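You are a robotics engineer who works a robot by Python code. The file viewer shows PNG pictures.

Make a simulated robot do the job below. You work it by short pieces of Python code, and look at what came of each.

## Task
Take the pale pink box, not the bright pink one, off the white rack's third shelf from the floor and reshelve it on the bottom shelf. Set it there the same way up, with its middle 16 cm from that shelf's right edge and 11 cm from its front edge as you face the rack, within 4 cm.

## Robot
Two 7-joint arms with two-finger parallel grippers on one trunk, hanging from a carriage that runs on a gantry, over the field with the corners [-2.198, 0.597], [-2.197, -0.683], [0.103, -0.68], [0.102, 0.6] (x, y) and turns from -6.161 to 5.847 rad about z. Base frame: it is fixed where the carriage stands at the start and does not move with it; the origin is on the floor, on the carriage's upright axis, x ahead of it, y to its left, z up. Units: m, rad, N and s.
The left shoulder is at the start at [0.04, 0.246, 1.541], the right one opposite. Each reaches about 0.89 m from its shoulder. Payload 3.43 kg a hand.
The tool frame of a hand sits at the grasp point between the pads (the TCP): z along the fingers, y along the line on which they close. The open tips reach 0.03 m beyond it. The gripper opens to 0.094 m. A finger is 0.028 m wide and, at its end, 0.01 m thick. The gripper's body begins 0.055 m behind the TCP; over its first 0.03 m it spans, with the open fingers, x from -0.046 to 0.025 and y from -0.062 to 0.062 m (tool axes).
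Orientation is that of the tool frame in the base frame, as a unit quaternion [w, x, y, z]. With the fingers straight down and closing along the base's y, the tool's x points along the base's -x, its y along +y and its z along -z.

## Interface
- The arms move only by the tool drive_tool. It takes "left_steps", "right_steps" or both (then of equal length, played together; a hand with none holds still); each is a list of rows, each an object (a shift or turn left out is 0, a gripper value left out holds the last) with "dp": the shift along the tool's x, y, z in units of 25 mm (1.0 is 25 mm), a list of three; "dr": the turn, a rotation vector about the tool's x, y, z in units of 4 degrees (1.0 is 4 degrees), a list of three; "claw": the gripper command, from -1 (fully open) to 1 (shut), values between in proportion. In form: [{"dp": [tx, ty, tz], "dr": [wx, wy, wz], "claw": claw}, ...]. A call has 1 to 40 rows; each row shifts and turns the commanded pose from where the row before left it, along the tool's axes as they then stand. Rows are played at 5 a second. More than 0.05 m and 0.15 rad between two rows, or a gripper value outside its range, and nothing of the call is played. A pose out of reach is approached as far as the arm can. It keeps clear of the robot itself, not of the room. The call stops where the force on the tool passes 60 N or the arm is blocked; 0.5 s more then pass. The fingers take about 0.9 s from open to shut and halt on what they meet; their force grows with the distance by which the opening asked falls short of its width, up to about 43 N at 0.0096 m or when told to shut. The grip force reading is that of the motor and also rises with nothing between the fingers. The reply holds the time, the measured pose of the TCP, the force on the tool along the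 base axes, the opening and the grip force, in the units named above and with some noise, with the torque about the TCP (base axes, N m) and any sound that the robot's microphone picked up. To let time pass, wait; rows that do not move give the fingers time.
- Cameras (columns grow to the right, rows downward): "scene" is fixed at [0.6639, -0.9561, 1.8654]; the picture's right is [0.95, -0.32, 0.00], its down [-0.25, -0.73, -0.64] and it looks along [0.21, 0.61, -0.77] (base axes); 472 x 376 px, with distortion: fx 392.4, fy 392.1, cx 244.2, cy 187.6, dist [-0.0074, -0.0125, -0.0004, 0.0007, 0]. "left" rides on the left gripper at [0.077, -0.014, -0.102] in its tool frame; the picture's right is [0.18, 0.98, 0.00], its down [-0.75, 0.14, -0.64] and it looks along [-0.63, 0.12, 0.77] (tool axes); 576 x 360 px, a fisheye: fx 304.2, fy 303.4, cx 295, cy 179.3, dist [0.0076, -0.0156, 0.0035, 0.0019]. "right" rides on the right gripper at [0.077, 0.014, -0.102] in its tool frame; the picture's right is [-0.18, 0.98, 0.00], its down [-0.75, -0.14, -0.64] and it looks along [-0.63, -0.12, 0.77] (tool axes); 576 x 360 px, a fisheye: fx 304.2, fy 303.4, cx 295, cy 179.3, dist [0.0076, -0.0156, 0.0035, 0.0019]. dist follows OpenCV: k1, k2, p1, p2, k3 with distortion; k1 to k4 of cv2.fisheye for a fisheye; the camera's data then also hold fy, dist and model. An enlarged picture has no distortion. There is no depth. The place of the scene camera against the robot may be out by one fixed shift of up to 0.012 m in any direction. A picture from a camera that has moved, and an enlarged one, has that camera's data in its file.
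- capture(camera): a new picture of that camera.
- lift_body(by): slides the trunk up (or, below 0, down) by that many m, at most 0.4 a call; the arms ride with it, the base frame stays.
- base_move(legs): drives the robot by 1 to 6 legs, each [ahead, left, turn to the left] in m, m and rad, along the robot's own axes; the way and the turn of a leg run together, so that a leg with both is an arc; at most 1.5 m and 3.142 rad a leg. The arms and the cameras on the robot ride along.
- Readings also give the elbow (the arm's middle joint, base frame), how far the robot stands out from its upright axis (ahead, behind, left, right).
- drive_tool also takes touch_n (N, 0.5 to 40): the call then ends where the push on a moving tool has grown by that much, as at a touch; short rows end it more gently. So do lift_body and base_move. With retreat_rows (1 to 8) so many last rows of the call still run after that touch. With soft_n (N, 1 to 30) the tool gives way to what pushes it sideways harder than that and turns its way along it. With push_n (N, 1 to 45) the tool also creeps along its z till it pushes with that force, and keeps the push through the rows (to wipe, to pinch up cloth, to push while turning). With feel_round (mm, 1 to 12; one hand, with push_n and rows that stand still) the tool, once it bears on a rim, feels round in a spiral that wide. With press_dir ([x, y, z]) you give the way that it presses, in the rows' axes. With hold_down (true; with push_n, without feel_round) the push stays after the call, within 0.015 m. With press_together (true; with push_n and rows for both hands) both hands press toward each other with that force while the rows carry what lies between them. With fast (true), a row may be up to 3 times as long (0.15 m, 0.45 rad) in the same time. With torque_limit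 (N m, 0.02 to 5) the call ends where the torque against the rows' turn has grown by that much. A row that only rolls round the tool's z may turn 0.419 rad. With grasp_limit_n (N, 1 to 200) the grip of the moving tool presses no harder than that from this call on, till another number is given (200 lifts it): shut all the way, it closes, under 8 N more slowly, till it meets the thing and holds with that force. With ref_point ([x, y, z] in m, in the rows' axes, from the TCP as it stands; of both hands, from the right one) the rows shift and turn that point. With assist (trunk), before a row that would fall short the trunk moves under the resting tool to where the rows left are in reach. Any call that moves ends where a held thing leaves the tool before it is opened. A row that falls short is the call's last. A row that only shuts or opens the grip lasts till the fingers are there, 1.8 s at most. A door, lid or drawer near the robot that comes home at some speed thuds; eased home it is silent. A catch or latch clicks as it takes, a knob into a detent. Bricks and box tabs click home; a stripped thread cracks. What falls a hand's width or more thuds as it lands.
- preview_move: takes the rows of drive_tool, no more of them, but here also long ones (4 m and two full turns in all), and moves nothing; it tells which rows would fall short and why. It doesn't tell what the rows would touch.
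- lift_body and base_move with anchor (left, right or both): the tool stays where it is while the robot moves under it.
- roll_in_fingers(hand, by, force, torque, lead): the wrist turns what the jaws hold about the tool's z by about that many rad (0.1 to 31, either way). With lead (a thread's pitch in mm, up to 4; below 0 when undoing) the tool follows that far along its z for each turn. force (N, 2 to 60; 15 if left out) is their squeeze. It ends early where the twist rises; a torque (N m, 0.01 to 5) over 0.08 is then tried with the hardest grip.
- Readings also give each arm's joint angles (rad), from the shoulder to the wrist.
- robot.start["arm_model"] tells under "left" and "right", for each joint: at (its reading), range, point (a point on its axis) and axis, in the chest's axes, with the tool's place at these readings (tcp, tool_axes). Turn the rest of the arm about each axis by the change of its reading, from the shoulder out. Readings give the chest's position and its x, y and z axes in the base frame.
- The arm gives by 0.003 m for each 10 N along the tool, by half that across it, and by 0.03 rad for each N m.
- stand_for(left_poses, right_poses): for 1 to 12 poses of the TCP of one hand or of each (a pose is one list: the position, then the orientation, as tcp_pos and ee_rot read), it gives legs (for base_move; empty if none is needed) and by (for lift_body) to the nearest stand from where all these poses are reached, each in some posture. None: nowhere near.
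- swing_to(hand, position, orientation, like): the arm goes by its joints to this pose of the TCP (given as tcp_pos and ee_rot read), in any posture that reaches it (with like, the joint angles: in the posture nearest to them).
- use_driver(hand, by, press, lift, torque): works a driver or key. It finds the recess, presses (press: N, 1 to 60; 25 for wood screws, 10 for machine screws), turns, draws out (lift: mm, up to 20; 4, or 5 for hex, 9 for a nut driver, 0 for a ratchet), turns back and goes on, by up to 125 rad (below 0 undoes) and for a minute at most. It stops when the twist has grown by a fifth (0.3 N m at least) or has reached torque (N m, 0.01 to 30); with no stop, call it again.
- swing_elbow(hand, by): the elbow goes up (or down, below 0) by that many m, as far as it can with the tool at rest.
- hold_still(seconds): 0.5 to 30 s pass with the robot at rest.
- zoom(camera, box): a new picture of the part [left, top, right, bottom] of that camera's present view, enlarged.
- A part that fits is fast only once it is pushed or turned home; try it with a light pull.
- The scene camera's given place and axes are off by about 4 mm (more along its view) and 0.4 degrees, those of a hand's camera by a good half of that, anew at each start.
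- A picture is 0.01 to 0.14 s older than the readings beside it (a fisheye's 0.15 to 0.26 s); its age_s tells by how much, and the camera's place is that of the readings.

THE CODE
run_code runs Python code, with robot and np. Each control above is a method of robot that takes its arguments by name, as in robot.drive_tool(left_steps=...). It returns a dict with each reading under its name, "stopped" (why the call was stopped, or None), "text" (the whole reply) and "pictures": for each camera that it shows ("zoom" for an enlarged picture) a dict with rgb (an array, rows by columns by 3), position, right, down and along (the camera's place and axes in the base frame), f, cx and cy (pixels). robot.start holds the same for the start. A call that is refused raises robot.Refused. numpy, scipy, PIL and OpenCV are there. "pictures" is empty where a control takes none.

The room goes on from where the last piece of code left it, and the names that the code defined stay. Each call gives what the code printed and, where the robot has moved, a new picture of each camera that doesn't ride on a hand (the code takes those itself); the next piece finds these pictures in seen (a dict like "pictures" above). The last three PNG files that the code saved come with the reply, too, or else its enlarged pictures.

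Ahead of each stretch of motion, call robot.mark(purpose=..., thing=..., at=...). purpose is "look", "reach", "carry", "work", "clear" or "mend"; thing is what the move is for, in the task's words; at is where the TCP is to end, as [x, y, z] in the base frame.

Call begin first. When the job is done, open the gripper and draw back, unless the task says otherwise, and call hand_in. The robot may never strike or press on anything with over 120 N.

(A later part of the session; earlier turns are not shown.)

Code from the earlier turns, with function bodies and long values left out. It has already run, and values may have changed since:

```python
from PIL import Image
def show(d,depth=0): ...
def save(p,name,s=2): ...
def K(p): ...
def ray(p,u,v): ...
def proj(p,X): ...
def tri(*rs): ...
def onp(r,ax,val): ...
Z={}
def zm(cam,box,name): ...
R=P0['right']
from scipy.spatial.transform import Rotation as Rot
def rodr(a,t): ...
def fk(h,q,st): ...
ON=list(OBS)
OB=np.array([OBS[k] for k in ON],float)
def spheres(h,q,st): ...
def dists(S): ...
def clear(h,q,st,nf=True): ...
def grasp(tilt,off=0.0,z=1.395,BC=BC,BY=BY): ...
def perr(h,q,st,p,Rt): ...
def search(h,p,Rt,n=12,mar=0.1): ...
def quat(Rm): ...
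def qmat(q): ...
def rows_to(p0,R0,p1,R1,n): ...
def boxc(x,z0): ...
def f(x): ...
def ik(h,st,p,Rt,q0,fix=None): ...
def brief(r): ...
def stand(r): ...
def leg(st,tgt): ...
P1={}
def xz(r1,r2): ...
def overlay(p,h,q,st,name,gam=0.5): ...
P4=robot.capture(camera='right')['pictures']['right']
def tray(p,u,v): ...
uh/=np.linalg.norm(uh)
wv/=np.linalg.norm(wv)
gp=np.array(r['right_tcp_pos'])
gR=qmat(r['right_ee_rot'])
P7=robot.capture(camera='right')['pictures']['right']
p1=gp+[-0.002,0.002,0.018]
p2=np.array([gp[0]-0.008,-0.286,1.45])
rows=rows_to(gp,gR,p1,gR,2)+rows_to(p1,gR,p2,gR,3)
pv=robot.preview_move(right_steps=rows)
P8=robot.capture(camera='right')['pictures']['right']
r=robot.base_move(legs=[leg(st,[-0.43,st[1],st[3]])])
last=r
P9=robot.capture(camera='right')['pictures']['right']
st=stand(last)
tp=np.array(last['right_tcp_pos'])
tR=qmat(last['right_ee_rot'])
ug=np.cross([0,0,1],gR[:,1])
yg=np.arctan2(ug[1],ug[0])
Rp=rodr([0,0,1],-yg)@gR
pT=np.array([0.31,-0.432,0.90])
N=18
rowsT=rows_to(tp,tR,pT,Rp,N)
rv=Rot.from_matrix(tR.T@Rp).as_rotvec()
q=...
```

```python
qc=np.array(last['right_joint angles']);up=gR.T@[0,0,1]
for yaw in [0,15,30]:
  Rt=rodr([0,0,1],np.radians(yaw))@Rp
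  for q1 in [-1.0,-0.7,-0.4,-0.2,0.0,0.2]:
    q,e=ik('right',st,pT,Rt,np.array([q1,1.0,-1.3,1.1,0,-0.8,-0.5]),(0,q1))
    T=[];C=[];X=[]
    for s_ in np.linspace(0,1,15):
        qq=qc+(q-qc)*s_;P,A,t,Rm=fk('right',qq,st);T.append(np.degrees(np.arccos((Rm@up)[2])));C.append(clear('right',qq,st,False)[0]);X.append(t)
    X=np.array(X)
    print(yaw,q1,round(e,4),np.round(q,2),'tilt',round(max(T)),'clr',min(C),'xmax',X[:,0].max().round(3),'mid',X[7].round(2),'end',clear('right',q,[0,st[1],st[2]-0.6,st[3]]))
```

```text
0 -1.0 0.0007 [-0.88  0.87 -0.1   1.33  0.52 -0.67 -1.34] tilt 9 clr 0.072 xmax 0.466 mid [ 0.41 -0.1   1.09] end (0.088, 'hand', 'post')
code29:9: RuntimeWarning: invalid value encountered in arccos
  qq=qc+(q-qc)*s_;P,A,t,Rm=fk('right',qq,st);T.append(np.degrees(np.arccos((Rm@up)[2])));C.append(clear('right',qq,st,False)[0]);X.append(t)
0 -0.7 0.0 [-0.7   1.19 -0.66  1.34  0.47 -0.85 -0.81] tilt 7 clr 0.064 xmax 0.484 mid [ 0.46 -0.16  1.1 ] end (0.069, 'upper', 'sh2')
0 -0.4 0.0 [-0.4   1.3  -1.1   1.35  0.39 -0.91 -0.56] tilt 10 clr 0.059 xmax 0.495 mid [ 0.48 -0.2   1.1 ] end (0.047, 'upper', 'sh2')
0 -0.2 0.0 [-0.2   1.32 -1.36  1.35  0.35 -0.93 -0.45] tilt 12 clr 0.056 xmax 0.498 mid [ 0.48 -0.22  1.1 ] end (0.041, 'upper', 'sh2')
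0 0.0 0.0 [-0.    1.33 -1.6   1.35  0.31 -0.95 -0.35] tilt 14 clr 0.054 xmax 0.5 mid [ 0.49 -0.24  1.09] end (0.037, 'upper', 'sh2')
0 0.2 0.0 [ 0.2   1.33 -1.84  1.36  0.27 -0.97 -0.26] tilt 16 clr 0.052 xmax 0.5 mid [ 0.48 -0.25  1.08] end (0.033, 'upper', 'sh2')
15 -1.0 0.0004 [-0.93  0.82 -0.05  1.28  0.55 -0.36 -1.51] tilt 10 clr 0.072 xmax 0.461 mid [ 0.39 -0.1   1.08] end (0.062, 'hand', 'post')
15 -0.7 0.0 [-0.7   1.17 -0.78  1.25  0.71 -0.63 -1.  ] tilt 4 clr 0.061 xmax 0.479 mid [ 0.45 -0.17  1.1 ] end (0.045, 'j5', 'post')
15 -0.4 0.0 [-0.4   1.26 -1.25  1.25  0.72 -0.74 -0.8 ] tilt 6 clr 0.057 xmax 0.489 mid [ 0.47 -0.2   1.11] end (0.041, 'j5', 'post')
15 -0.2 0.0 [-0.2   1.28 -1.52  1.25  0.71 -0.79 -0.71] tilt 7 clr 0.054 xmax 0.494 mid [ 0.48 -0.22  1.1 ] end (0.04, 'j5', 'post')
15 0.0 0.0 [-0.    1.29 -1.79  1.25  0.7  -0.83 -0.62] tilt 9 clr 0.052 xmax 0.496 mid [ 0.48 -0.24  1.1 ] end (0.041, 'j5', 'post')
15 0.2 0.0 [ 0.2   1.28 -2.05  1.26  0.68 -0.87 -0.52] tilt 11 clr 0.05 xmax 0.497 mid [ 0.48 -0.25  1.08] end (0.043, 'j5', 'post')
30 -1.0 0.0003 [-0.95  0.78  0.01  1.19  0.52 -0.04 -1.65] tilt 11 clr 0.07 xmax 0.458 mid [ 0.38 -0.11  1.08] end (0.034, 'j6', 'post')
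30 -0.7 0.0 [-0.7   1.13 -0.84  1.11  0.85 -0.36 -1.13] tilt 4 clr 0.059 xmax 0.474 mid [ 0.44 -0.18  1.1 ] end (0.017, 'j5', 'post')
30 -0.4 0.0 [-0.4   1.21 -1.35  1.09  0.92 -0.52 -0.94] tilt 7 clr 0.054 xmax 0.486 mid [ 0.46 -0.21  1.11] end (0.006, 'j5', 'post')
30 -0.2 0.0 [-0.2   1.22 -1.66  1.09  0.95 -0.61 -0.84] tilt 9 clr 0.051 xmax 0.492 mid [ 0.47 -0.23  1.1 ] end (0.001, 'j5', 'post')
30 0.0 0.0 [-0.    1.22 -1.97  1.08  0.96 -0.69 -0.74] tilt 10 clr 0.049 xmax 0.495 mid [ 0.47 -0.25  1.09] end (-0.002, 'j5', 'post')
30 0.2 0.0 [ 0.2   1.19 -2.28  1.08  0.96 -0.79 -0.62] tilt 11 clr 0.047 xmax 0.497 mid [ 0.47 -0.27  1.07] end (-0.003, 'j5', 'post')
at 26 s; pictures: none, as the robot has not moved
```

```python
qT,e=ik('right',st,pT,Rp,np.array([-0.7,1.19,-0.66,1.34,0.47,-0.85,-0.81]),(0,-0.7))
N=20;t0_=fk('right',qc,st)[2];rows=[];pp_,Rr_=tp,tR
for i in range(1,N+1):
    s_=i/N;P,A,t,Rm=fk('right',qc+(qT-qc)*s_,st);t=t+(tp-t0_)*(1-s_)
    pn=0.7*t+0.3*(tp+(pT-tp)*s_);Rn=tR@Rot.from_rotvec(rv*s_).as_matrix()
    rows+=rows_to(pp_,Rr_,pn,Rn,1);pp_,Rr_=pn,Rn
print(max(np.linalg.norm(x['dp']) for x in rows)*0.025)
pv=robot.preview_move(right_steps=rows);print(pv['text'])
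if 'every row' in pv['text']:
    r=robot.drive_tool(right_steps=rows);brief(r);last=r
    q=np.array(r['right_joint angles']);st=stand(r)
    print(clear('right',q,[0,st[1],st[2]-0.6,st[3]]))
    P10=robot.capture(camera='right')['pictures']['right'];save(P10,'right10.png',2)
    zm('right',[400,0,576,180],'z10')
```

```text
0.03663835504399386
every row is in reach
stopped None
t 30.9
right_tcp_pos [0.3088, -0.4319, 0.8951]
right_ee_rot [-0.002, 0.888, -0.001, 0.46]
right_ft_force [0.3, 0.6, -1.5]
right_torque [0.01, 0.11, 0.02]
right_finger_gap 0.0912
right_grasp_force 24.9
right_joint angles [0.394, 1.3, -2.093, 1.344, 0.229, -0.977, -0.14]
right_elbow [0.1346, -0.4101, 1.3653]
left_tcp_pos [-0.3786, 0.1505, 1.573]
robot x, y, heading [-0.4321, -0.3608, 1.361]
chest position [-0.4352, -0.3612, 1.4782]
stands out [0.567, 0.094, 0.314, 0.785]
trunk travel left (down, up) [-0.632, 0.149]
["right joints allow a turn about the tool's z of: [6.283, -3.142]"]
(0.034, 'upper', 'sh2')
z10 {'position': array([ 0.2702, -0.4479,  1.0186]), 'right': array([-0.1051, -0.9825, -0.1544]), 'down': array([-0.9587,  0.1413, -0.2468]), 'along': array([ 0.2644,  0.122 , -0.9567]), 'f': 444.1, 'cx': -159.7, 'cy': 522.3, 'age_s': 0.186, 'rgb': (576, 576, 3)}
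at 31 s; pictures: scene, right10.png, z10.png
```

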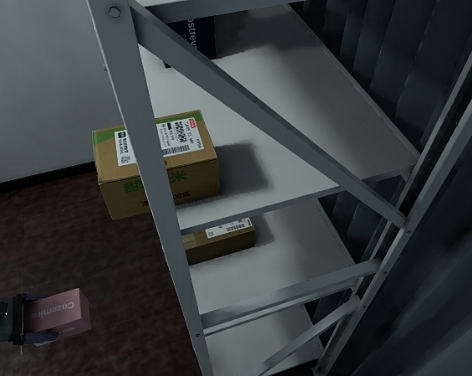

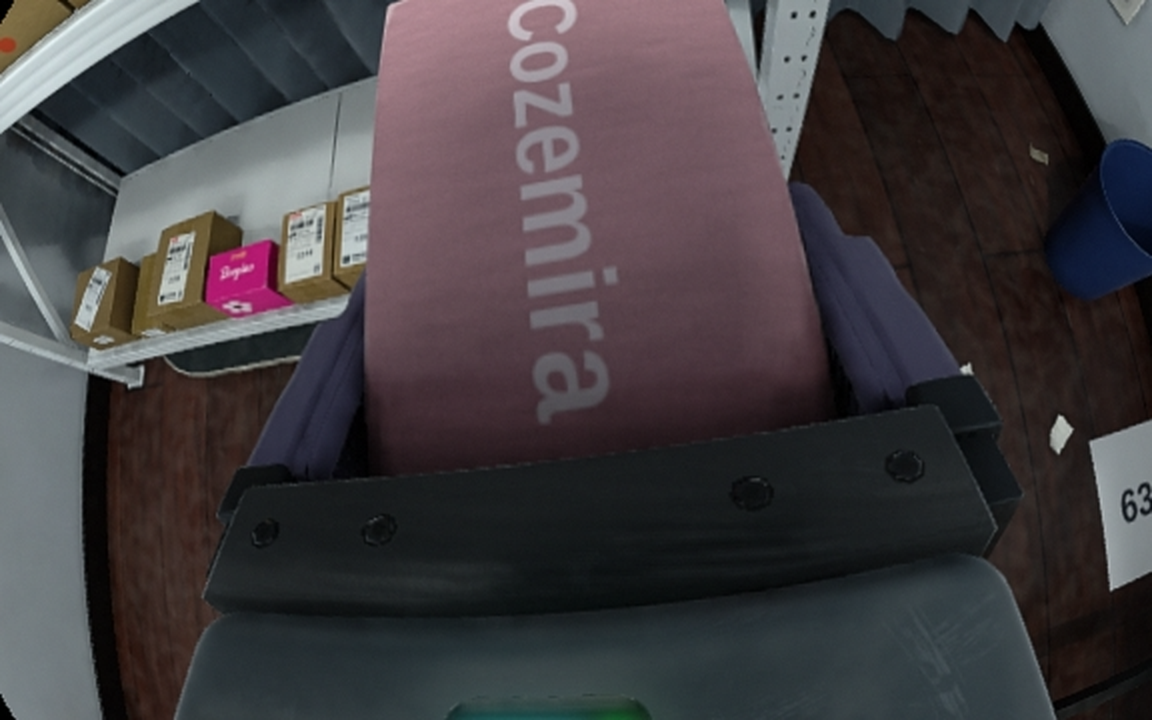

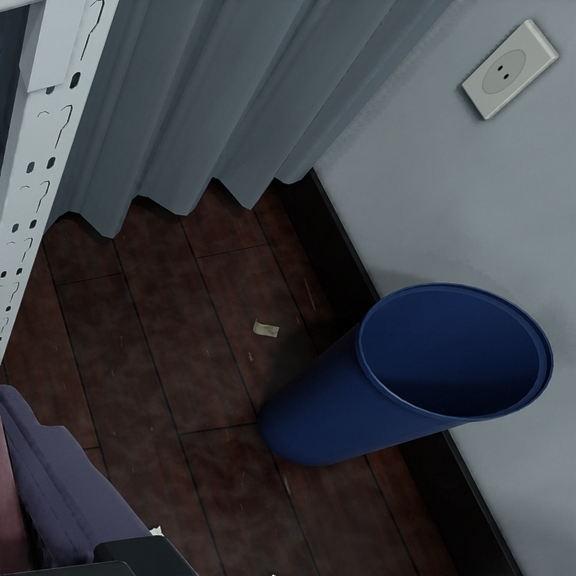

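```python
print('seam back',tri(ray(P10,340/2,93/2),ray(P1['right'],110/1.6,283/1.6),ray(P1['left'],68/1.6,41/1.6)))
print('back-left',tri(ray(P10,122/2,178/2),ray(R,1098/2,322/2),ray(P1['left'],113/1.6,199/1.6)))
print('small box top BR',tri(ray(Z['zrb'],383,287),ray(P1['right'],70/1.6,143/1.6)))
print('FR',onp(ray(Z['zrb'],90,201),0,0.667),onp(ray(Z['zl2'],178,116),0,0.667))
r=robot.lift_body(by=-0.39);print(r['stopped'],r['right_tcp_pos'])
if r['stopped'] is None:
    P11=robot.capture(camera='right')['pictures']['right'];save(P11,'right11.png',2)
    r=robot.lift_body(by=-0.20);brief(r)
    P12=robot.capture(camera='right')['pictures']['right'];save(P12,'right12.png',2)
    L12=robot.capture(camera='left')['pictures']['left'];save(L12,'left12.png',2)
last=r
```

```text
seam back (array([1.1205, 0.105 , 0.1897]), [0.008, 0.006, 0.0051])
back-left (array([1.139 , 0.7963, 0.1969]), [0.0062, 0.0085, 0.0042])
small box top BR (array([ 0.8162, -0.2469,  0.2477]), [0.0011, 0.0011])
FR [ 0.667  -0.5864  0.1849] [ 0.667  -0.5669  0.2255]
None [0.3092, -0.4328, 0.5066]
stopped None
t 38.9
right_tcp_pos [0.309, -0.4318, 0.306]
right_ee_rot [-0.002, 0.888, -0.001, 0.46]
right_ft_force [-0.7, 0.1, -1.9]
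right_torque [-0.01, 0.07, -0.01]
right_finger_gap 0.0912
right_grasp_force 24.2
right_joint angles [0.4, 1.299, -2.1, 1.342, 0.227, -0.977, -0.134]
right_elbow [0.132, -0.4078, 0.7756]
left_tcp_pos [-0.3785, 0.149, 0.9825]
robot x, y, heading [-0.4321, -0.3608, 1.361]
chest position [-0.4351, -0.3624, 0.889]
stands out [0.567, 0.094, 0.315, 0.785]
trunk travel left (down, up) [-0.042, 0.739]
at 39 s; pictures: scene, right11.png, right12.png, left12.png
```

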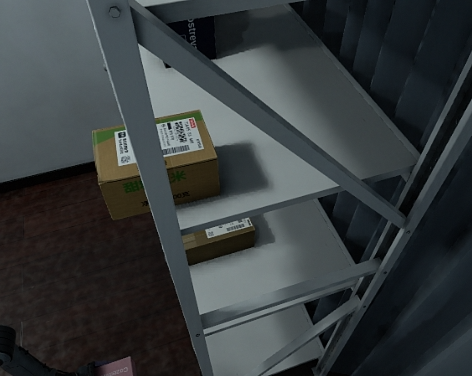

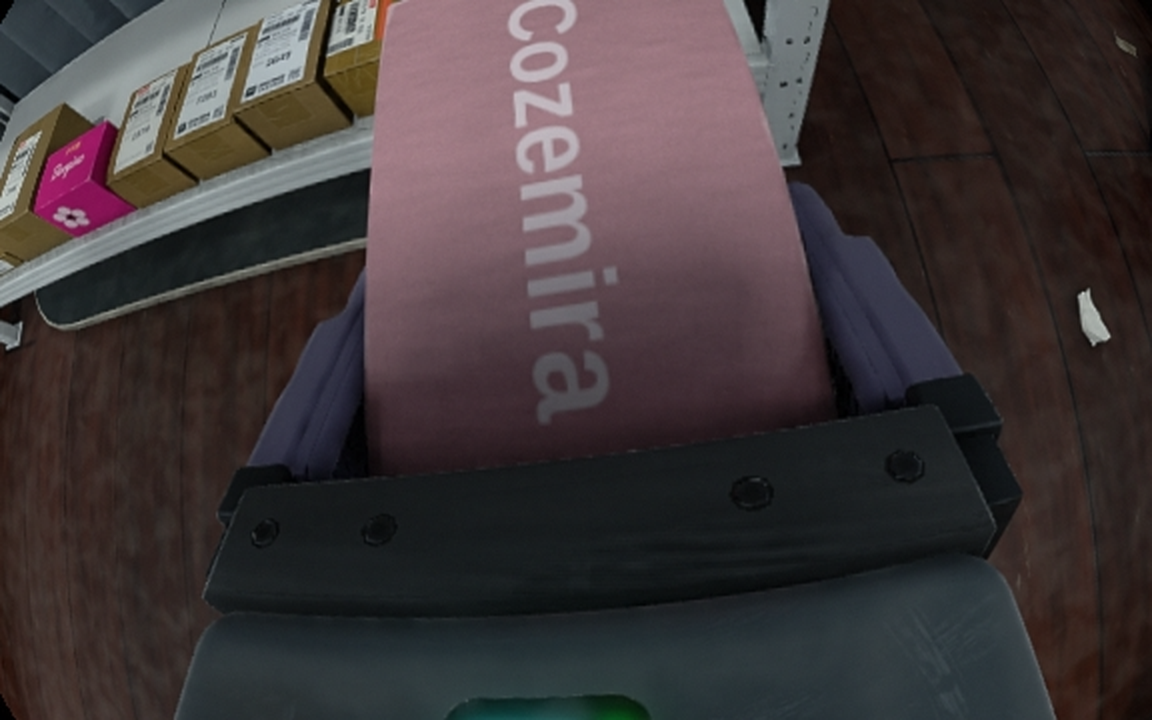

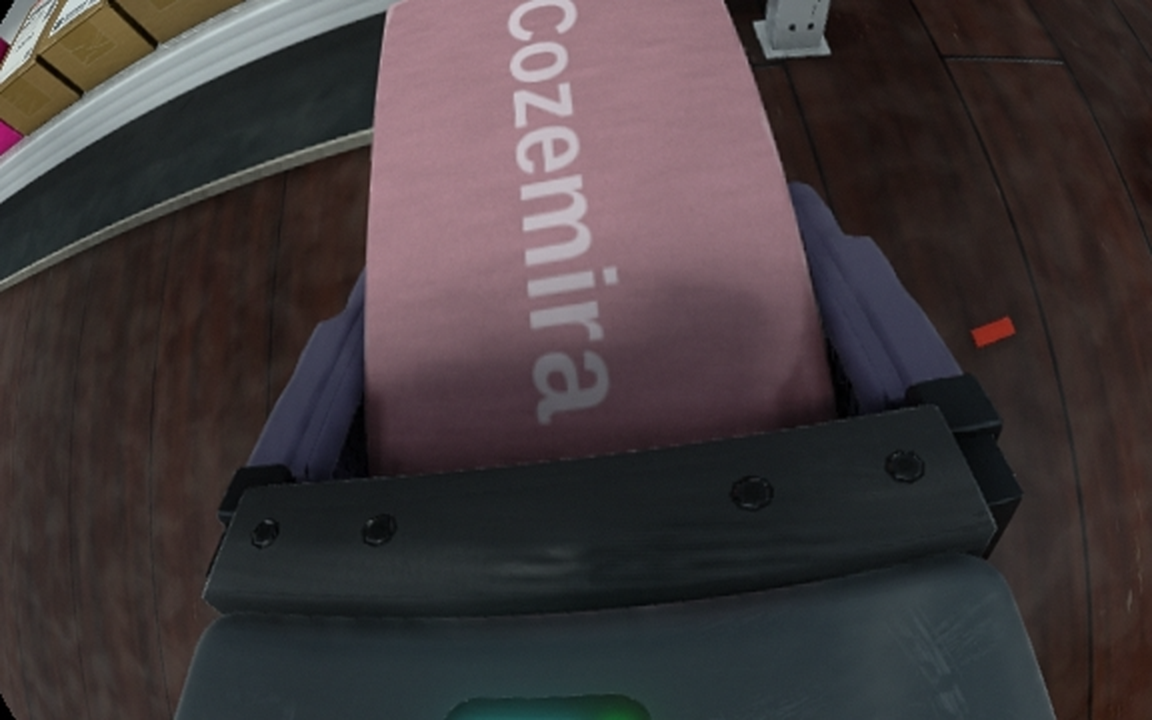

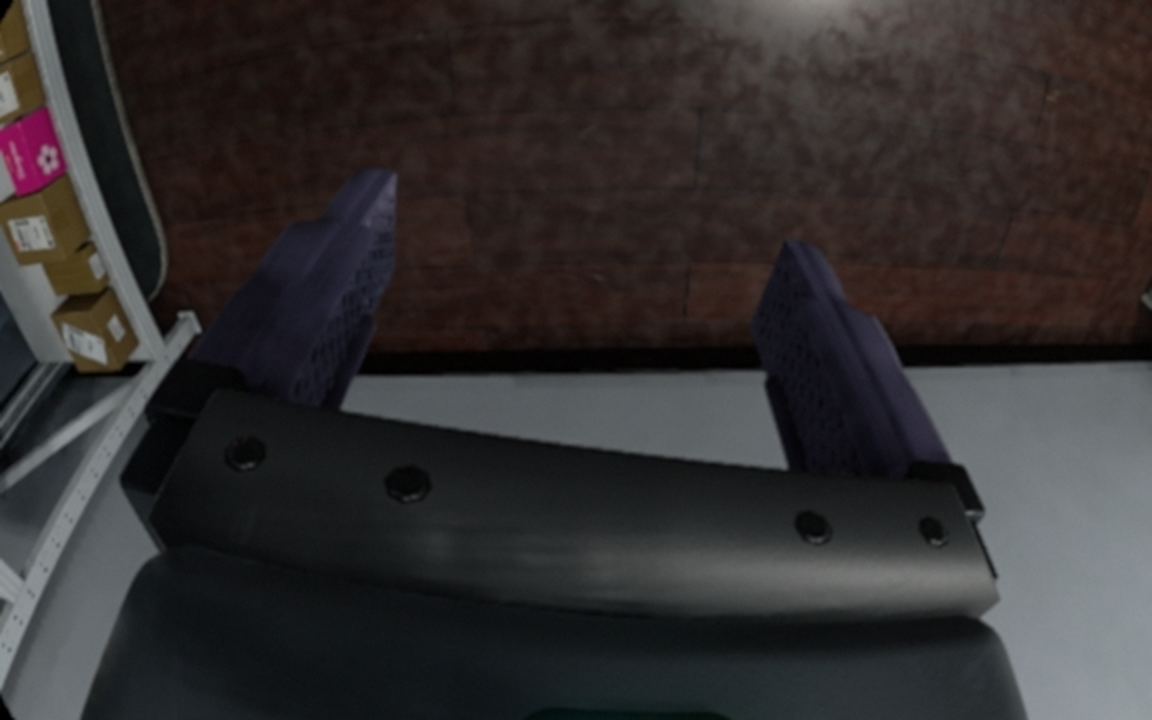

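```python
a=tri(ray(P12,158/2,45/2),ray(P11,273/2,152/2),ray(Z['zrb'],520,132));print(a)
OB[ON.index('sh1'),5]=0.19
if a[0][2]<0.21:
    st=stand(last)
    r=robot.base_move(legs=[leg(st,[st[0]+0.395,st[1]+0.007,st[3]])]);brief(r);last=r
    print(clear('right',np.array(r['right_joint angles']),stand(r)))
    P13=robot.capture(camera='right')['pictures']['right'];save(P13,'right13.png',2)
    zm('right',[400,30,576,206],'z13')
```

```text
(array([ 0.6769, -0.0661,  0.184 ]), [0.0006, 0.0005, 0.0002])
stopped None
t 41.8
right_tcp_pos [0.7007, -0.4252, 0.3067]
right_ee_rot [-0.002, 0.887, -0.001, 0.462]
right_ft_force [0.5, 0.1, -2.3]
right_torque [0.0, 0.09, -0.01]
right_finger_gap 0.0912
right_grasp_force 24.3
right_joint angles [0.4, 1.299, -2.1, 1.342, 0.227, -0.977, -0.134]
right_elbow [0.5226, -0.4017, 0.7757]
left_tcp_pos [0.0112, 0.1564, 0.9826]
robot x, y, heading [-0.0429, -0.3538, 1.365]
chest position [-0.0442, -0.3528, 0.8894]
stands out [0.567, 0.094, 0.313, 0.787]
trunk travel left (down, up) [-0.042, 0.739]
(0.074, 'upper', 'sh2')
z13 {'position': array([ 0.6613, -0.4387,  0.4293]), 'right': array([-0.1049, -0.9824, -0.1549]), 'down': array([-0.9581,  0.1416, -0.2491]), 'along': array([ 0.2666,  0.1223, -0.956 ]), 'f': 489.1, 'cx': -176.3, 'cy': 457.1, 'age_s': 0.203, 'rgb': (576, 576, 3)}
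at 42 s; pictures: scene, right13.png, z13.png
```

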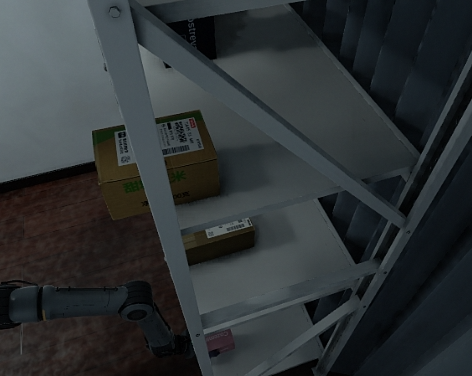

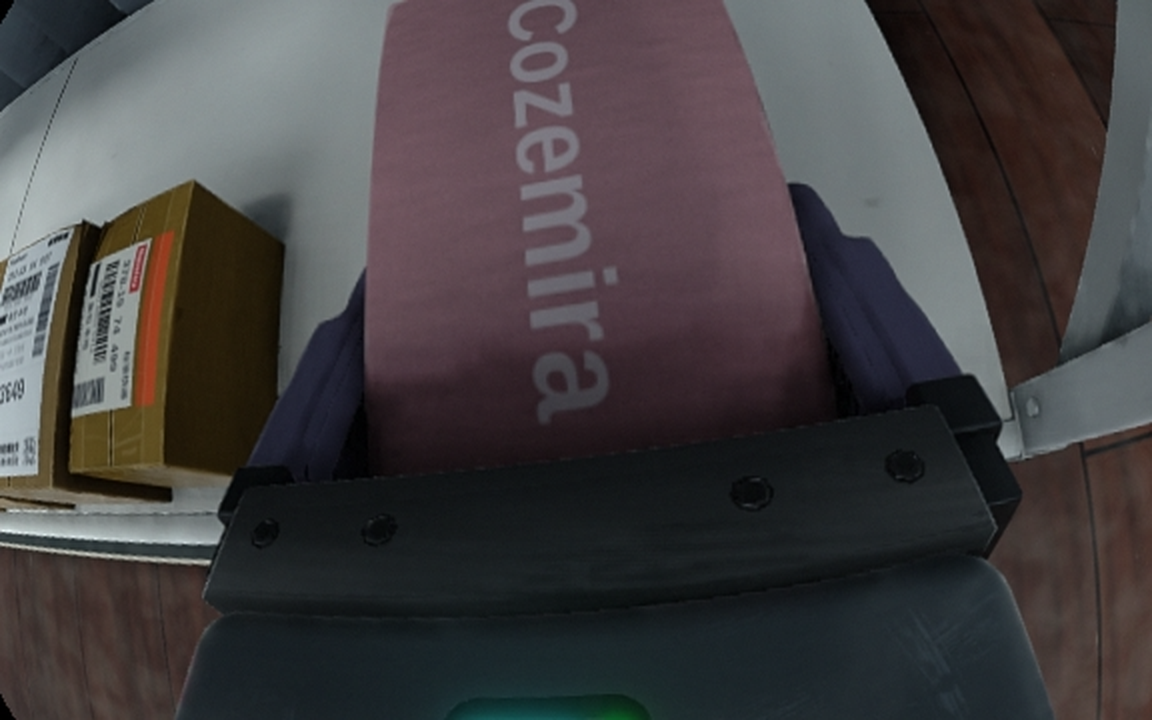

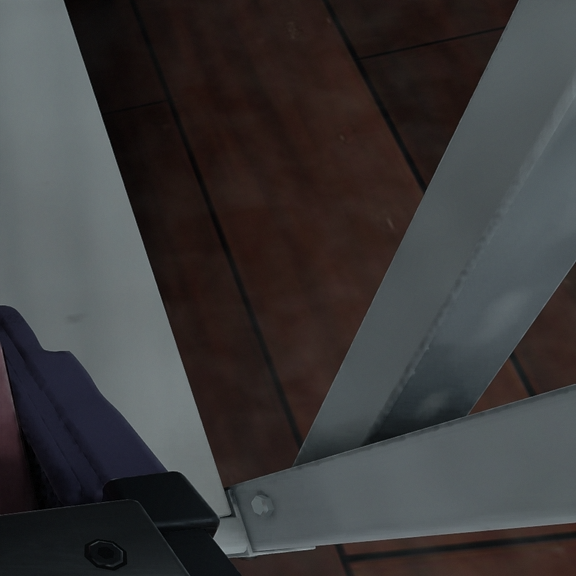

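```python
zs=0.184
print('right edge',[onp(ray(P13,u/2,v/2),2,zs) for u,v in [(868,3),(955,230),(1008,418)]])
print('seam',[onp(ray(P13,u/2,v/2),2,zs) for u,v in [(30,511),(210,514),(1005,421)]])
print('front',[onp(ray(P13,u/2,v/2),2,zs-0.005) for u,v in [(10,534),(210,546),(1015,459)]])
print('stain',tri(ray(P13,871/2,203/2),ray(Z['zrb'],149,270)))
# box centre in the grasp frame, from the top corners measured before the grasp
cen=(np.array([0.9417,-0.2177,0])+np.array([1.0232,-0.2003,0]))/2-0.0685*uh;print('centre off',(cen-gp)@uh)
for nm,p,(u,v) in [('before',P4,(657,366)),('held',P13,(614,276))]:
    print(nm,onp(ray(p,u/2,v/2),2,1.4185 if nm=='before' else last['right_tcp_pos'][2]+0.02))
print('dot rel centre u,w',(np.array([1.0105,-0.2968,0])-cen)@uh,(np.array([1.0105,-0.2968,0])-cen)@wv)
```

```text
right edge [array([ 0.9175, -0.5908,  0.184 ]), array([ 0.7663, -0.5845,  0.184 ]), array([ 0.6763, -0.5863,  0.184 ])]
seam [array([0.6767, 0.006 , 0.184 ]), array([ 0.6756, -0.2   ,  0.184 ]), array([ 0.6753, -0.5844,  0.184 ])]
front [array([0.6585, 0.053 , 0.179 ]), array([ 0.6587, -0.1941,  0.179 ]), array([ 0.6579, -0.5891,  0.179 ])]
stain (array([ 0.7823, -0.5454,  0.1788]), [0.0044, 0.0044])
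centre off 0.026720147438828723
before [ 1.01   -0.2974  1.4185]
held [ 0.7048 -0.4316  0.3267]
dot rel centre u,w -0.023304377715021637 0.00822184482690043
at 42 s; pictures: none, as the robot has not moved
```

```python
robot.mark(purpose='carry',thing='pale pink box',at=[0.742,-0.427,0.242])
tp=np.array(last['right_tcp_pos']);tR=qmat(last['right_ee_rot'])
p1=np.array([0.735,-0.427,0.275]);p2=np.array([0.742,-0.427,0.258]);p3=np.array([0.742,-0.427,0.228])
rows=rows_to(tp,tR,p1,Rp,3)+rows_to(p1,Rp,p2,Rp,2)
pv=robot.preview_move(right_steps=rows+rows_to(p2,Rp,p3,Rp,8));print(pv['text'])
if 'every row' in pv['text']:
    r=robot.drive_tool(right_steps=rows);print(r['stopped'],r['right_tcp_pos'],r['right_ft_force'])
    if r['stopped'] is None:
        r=robot.drive_tool(right_steps=rows_to(p2,Rp,p3,Rp,10),touch_n=4)
    brief(r);last=r
    P14=robot.capture(camera='right')['pictures']['right'];save(P14,'right14.png',2)
    zm('scene',[170,300,280,376],'z14')
```

```text
every row is in reach
None [0.7374, -0.4261, 0.2576] [-0.7, 1.1, -1.6]
stopped stopped in row 7 (right hand): the force on the tool changed by as much as was asked; the commanded pose now lies on the row's line, as far along as the tool got
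t 45.2
right_tcp_pos [0.7401, -0.4256, 0.2411]
right_ee_rot [0.0, 0.887, 0.001, 0.461]
right_ft_force [0.1, -0.6, -2.7]
right_torque [0.0, 0.05, -0.03]
right_finger_gap 0.0912
right_grasp_force 25.0
right_joint angles [0.248, 1.044, -2.011, 0.859, 0.098, -0.763, 0.045]
right_elbow [0.4829, -0.3902, 0.6977]
left_tcp_pos [0.0095, 0.1583, 0.9823]
robot x, y, heading [-0.0427, -0.3538, 1.365]
chest position [-0.0466, -0.3537, 0.8891]
stands out [0.567, 0.094, 0.315, 0.827]
trunk travel left (down, up) [-0.042, 0.739]
["right joints allow a turn about the tool's z of: [6.283, -3.491]", "stopped in row 7 (right hand): the force on the tool changed by as much as was asked; the commanded pose now lies on the row's line, as far along as the tool got"]
z14 {'position': array([ 0.6639, -0.9561,  1.8654]), 'right': array([ 0.9469, -0.3215,  0.    ]), 'down': array([-0.2471, -0.7278, -0.6398]), 'along': array([ 0.2057,  0.6058, -0.7686]), 'f': 1678.4, 'cx': 318.7, 'cy': -457.5, 'age_s': 0.087, 'rgb': (376, 472, 3)}
at 45 s; pictures: scene, right14.png, z14.png
```

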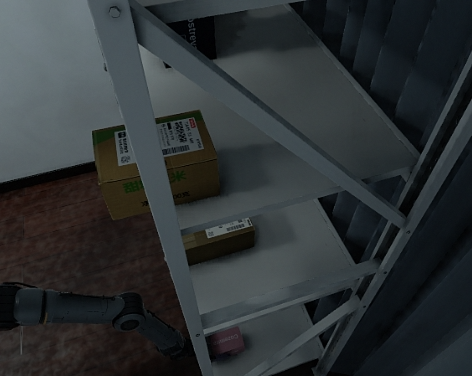

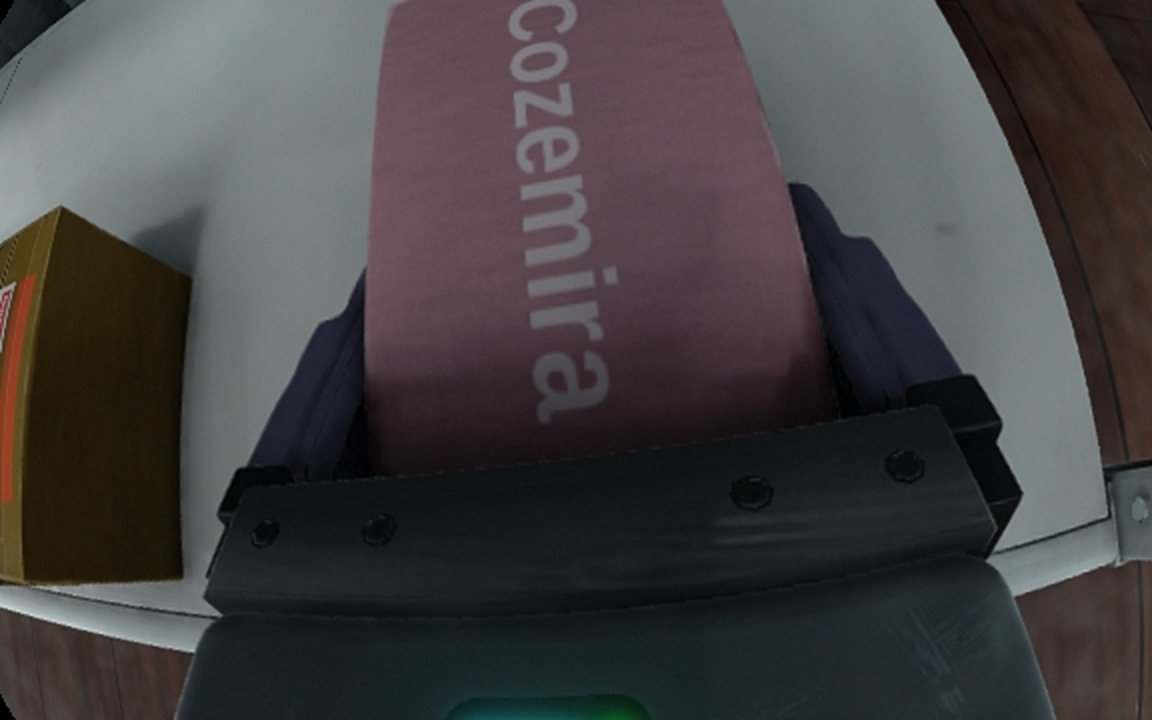

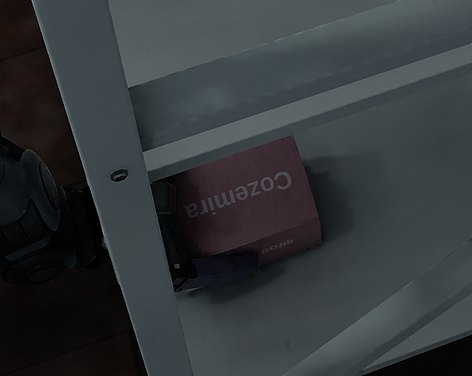

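```python
a=tri(ray(P13,871/2,203/2),ray(P14,946/2,230/2));c=tri(ray(P13,285/2,244/2),ray(P14,191/2,278/2));print(a,c)
edge=onp(ray(P14,1060/2,270/2),2,0.183);front=onp(ray(P14,1060/2,584/2),2,0.178);dot=onp(ray(P14,614/2,276/2),2,0.261)
mid=dot+[0.0233,0.0082,0];print('from right',mid[1]-edge[1],'from front',mid[0]-front[0])
if abs(mid[1]-edge[1]-0.16)<0.012 and abs(mid[0]-front[0]-0.11)<0.012 and (a[0][2]+c[0][2])/2>0.176:
    robot.mark(purpose='clear',thing='pale pink box',at=[0.55,-0.426,0.375])
    rows=[{'claw':-1},{'claw':-1}]+[{'dp':[0,0,-d]} for d in (0.2,0.3,0.4,0.4,0.5,0.5,0.6,0.7,0.9,1.1,1.2,1.2,0.9,0.5)]
    pv=robot.preview_move(right_steps=rows);print(pv['text'])
    r=robot.drive_tool(right_steps=rows[:1]);print(r['stopped'],r['right_finger_gap'],r['right_ft_force'],r['text'][-150:])
    if r['right_finger_gap']>0.0935 and 'every row' in pv['text']:
        r=robot.drive_tool(right_steps=rows[2:])
    brief(r);last=r
    P15=robot.capture(camera='right')['pictures']['right'];save(P15,'right15.png',2)
    p=zm('scene',[170,300,280,376],'z15');save(p,'z15.png',2)
```

```text
(array([ 0.7715, -0.5346,  0.2047]), [0.0025, 0.0025]) (array([ 0.8101, -0.2553,  0.1921]), [0.0029, 0.0029])
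from right 0.16449131133679867 from front 0.11548670994188193
every row is in reach
None 0.094 [0.1, 0.2, 0.6] ut: [0.567, 0.094, 0.314, 0.826]
chest position: [-0.0462, -0.3536, 0.8897]
chest axes: [[0.206, 0.9785, 0.0], [-0.9785, 0.206, 0.0], [0.0, 0.0, 1.0]]
stopped None
t 49.9
right_tcp_pos [0.5438, -0.425, 0.3773]
right_ee_rot [0.0, 0.888, 0.001, 0.46]
right_ft_force [0.6, -0.2, 0.7]
right_torque [0.02, -0.02, 0.02]
right_finger_gap 0.094
right_grasp_force 0.0
right_joint angles [0.387, 1.267, -2.332, 1.826, 1.368, -1.382, -1.077]
right_elbow [0.5214, -0.4062, 0.7663]
left_tcp_pos [0.0099, 0.1583, 0.9822]
robot x, y, heading [-0.0427, -0.3538, 1.365]
chest position [-0.0463, -0.3537, 0.8897]
stands out [0.567, 0.098, 0.314, 0.638]
trunk travel left (down, up) [-0.042, 0.739]
["right joints allow a turn about the tool's z of: [4.363, -2.094]"]
z15 {'position': array([ 0.6639, -0.9561,  1.8654]), 'right': array([ 0.9469, -0.3215,  0.    ]), 'down': array([-0.2471, -0.7278, -0.6398]), 'along': array([ 0.2057,  0.6058, -0.7686]), 'f': 1678.4, 'cx': 318.7, 'cy': -457.5, 'age_s': 0.079, 'rgb': (376, 472, 3)}
at 50 s; pictures: scene, right15.png, z15.png
```

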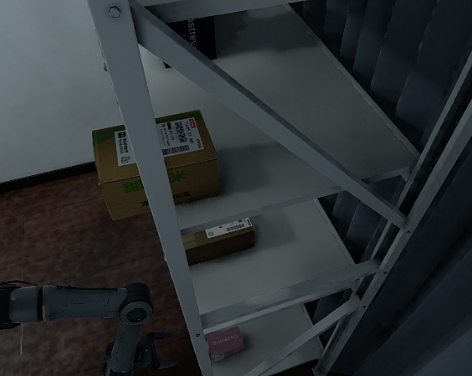

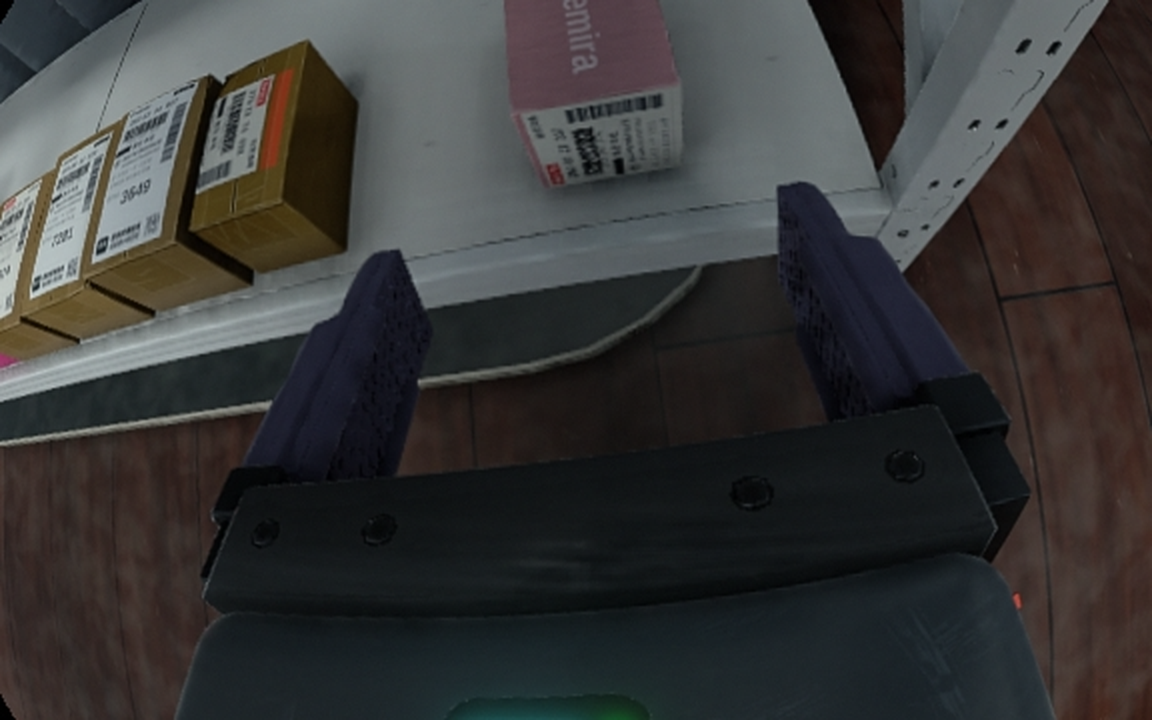

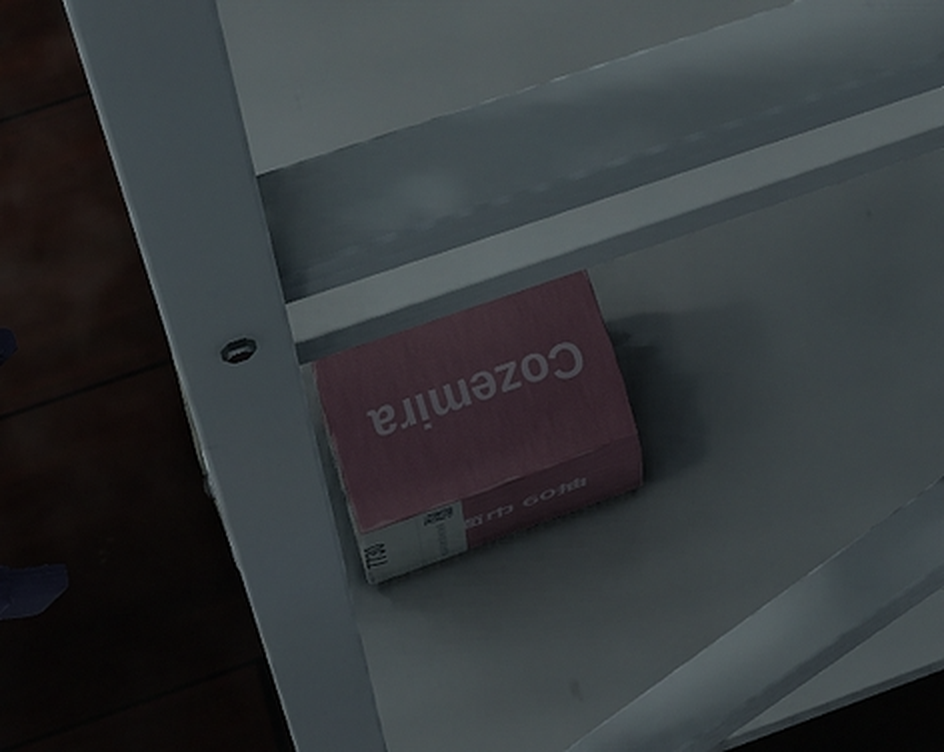

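```python
g=lambda u,v,z=0.183:onp(ray(P15,u/2,v/2),2,z)
A_,B_=g(548,189),g(681,165);E_=g(860,130);S_=g(620,219)
m=(A_+B_)/2+[0.0685,0,0];print(A_,B_,E_,S_)
print('from right',m[1]-E_[1],'from panel seam',m[0]-S_[0],'from beam front',m[0]-S_[0]+0.017)
z=Z['z15'];print([onp(ray(z,u/2,v/2),2,0.183) for u,v in [(370,584),(643,484),(780,738)]])
```

```text
[ 0.7031 -0.3866  0.183 ] [ 0.7053 -0.4687  0.183 ] [ 0.7173 -0.5879  0.183 ] [ 0.6743 -0.4274  0.183 ]
from right 0.16032802295369725 from panel seam 0.09837698908489956 from beam front 0.11537698908489956
[array([ 0.6957, -0.4672,  0.183 ]), array([ 0.8334, -0.4654,  0.183 ]), array([ 0.8568, -0.5932,  0.183 ])]
at 50 s; pictures: none, as the robot has not moved
```

Request:
hand_in()

```text
Handed in.
```

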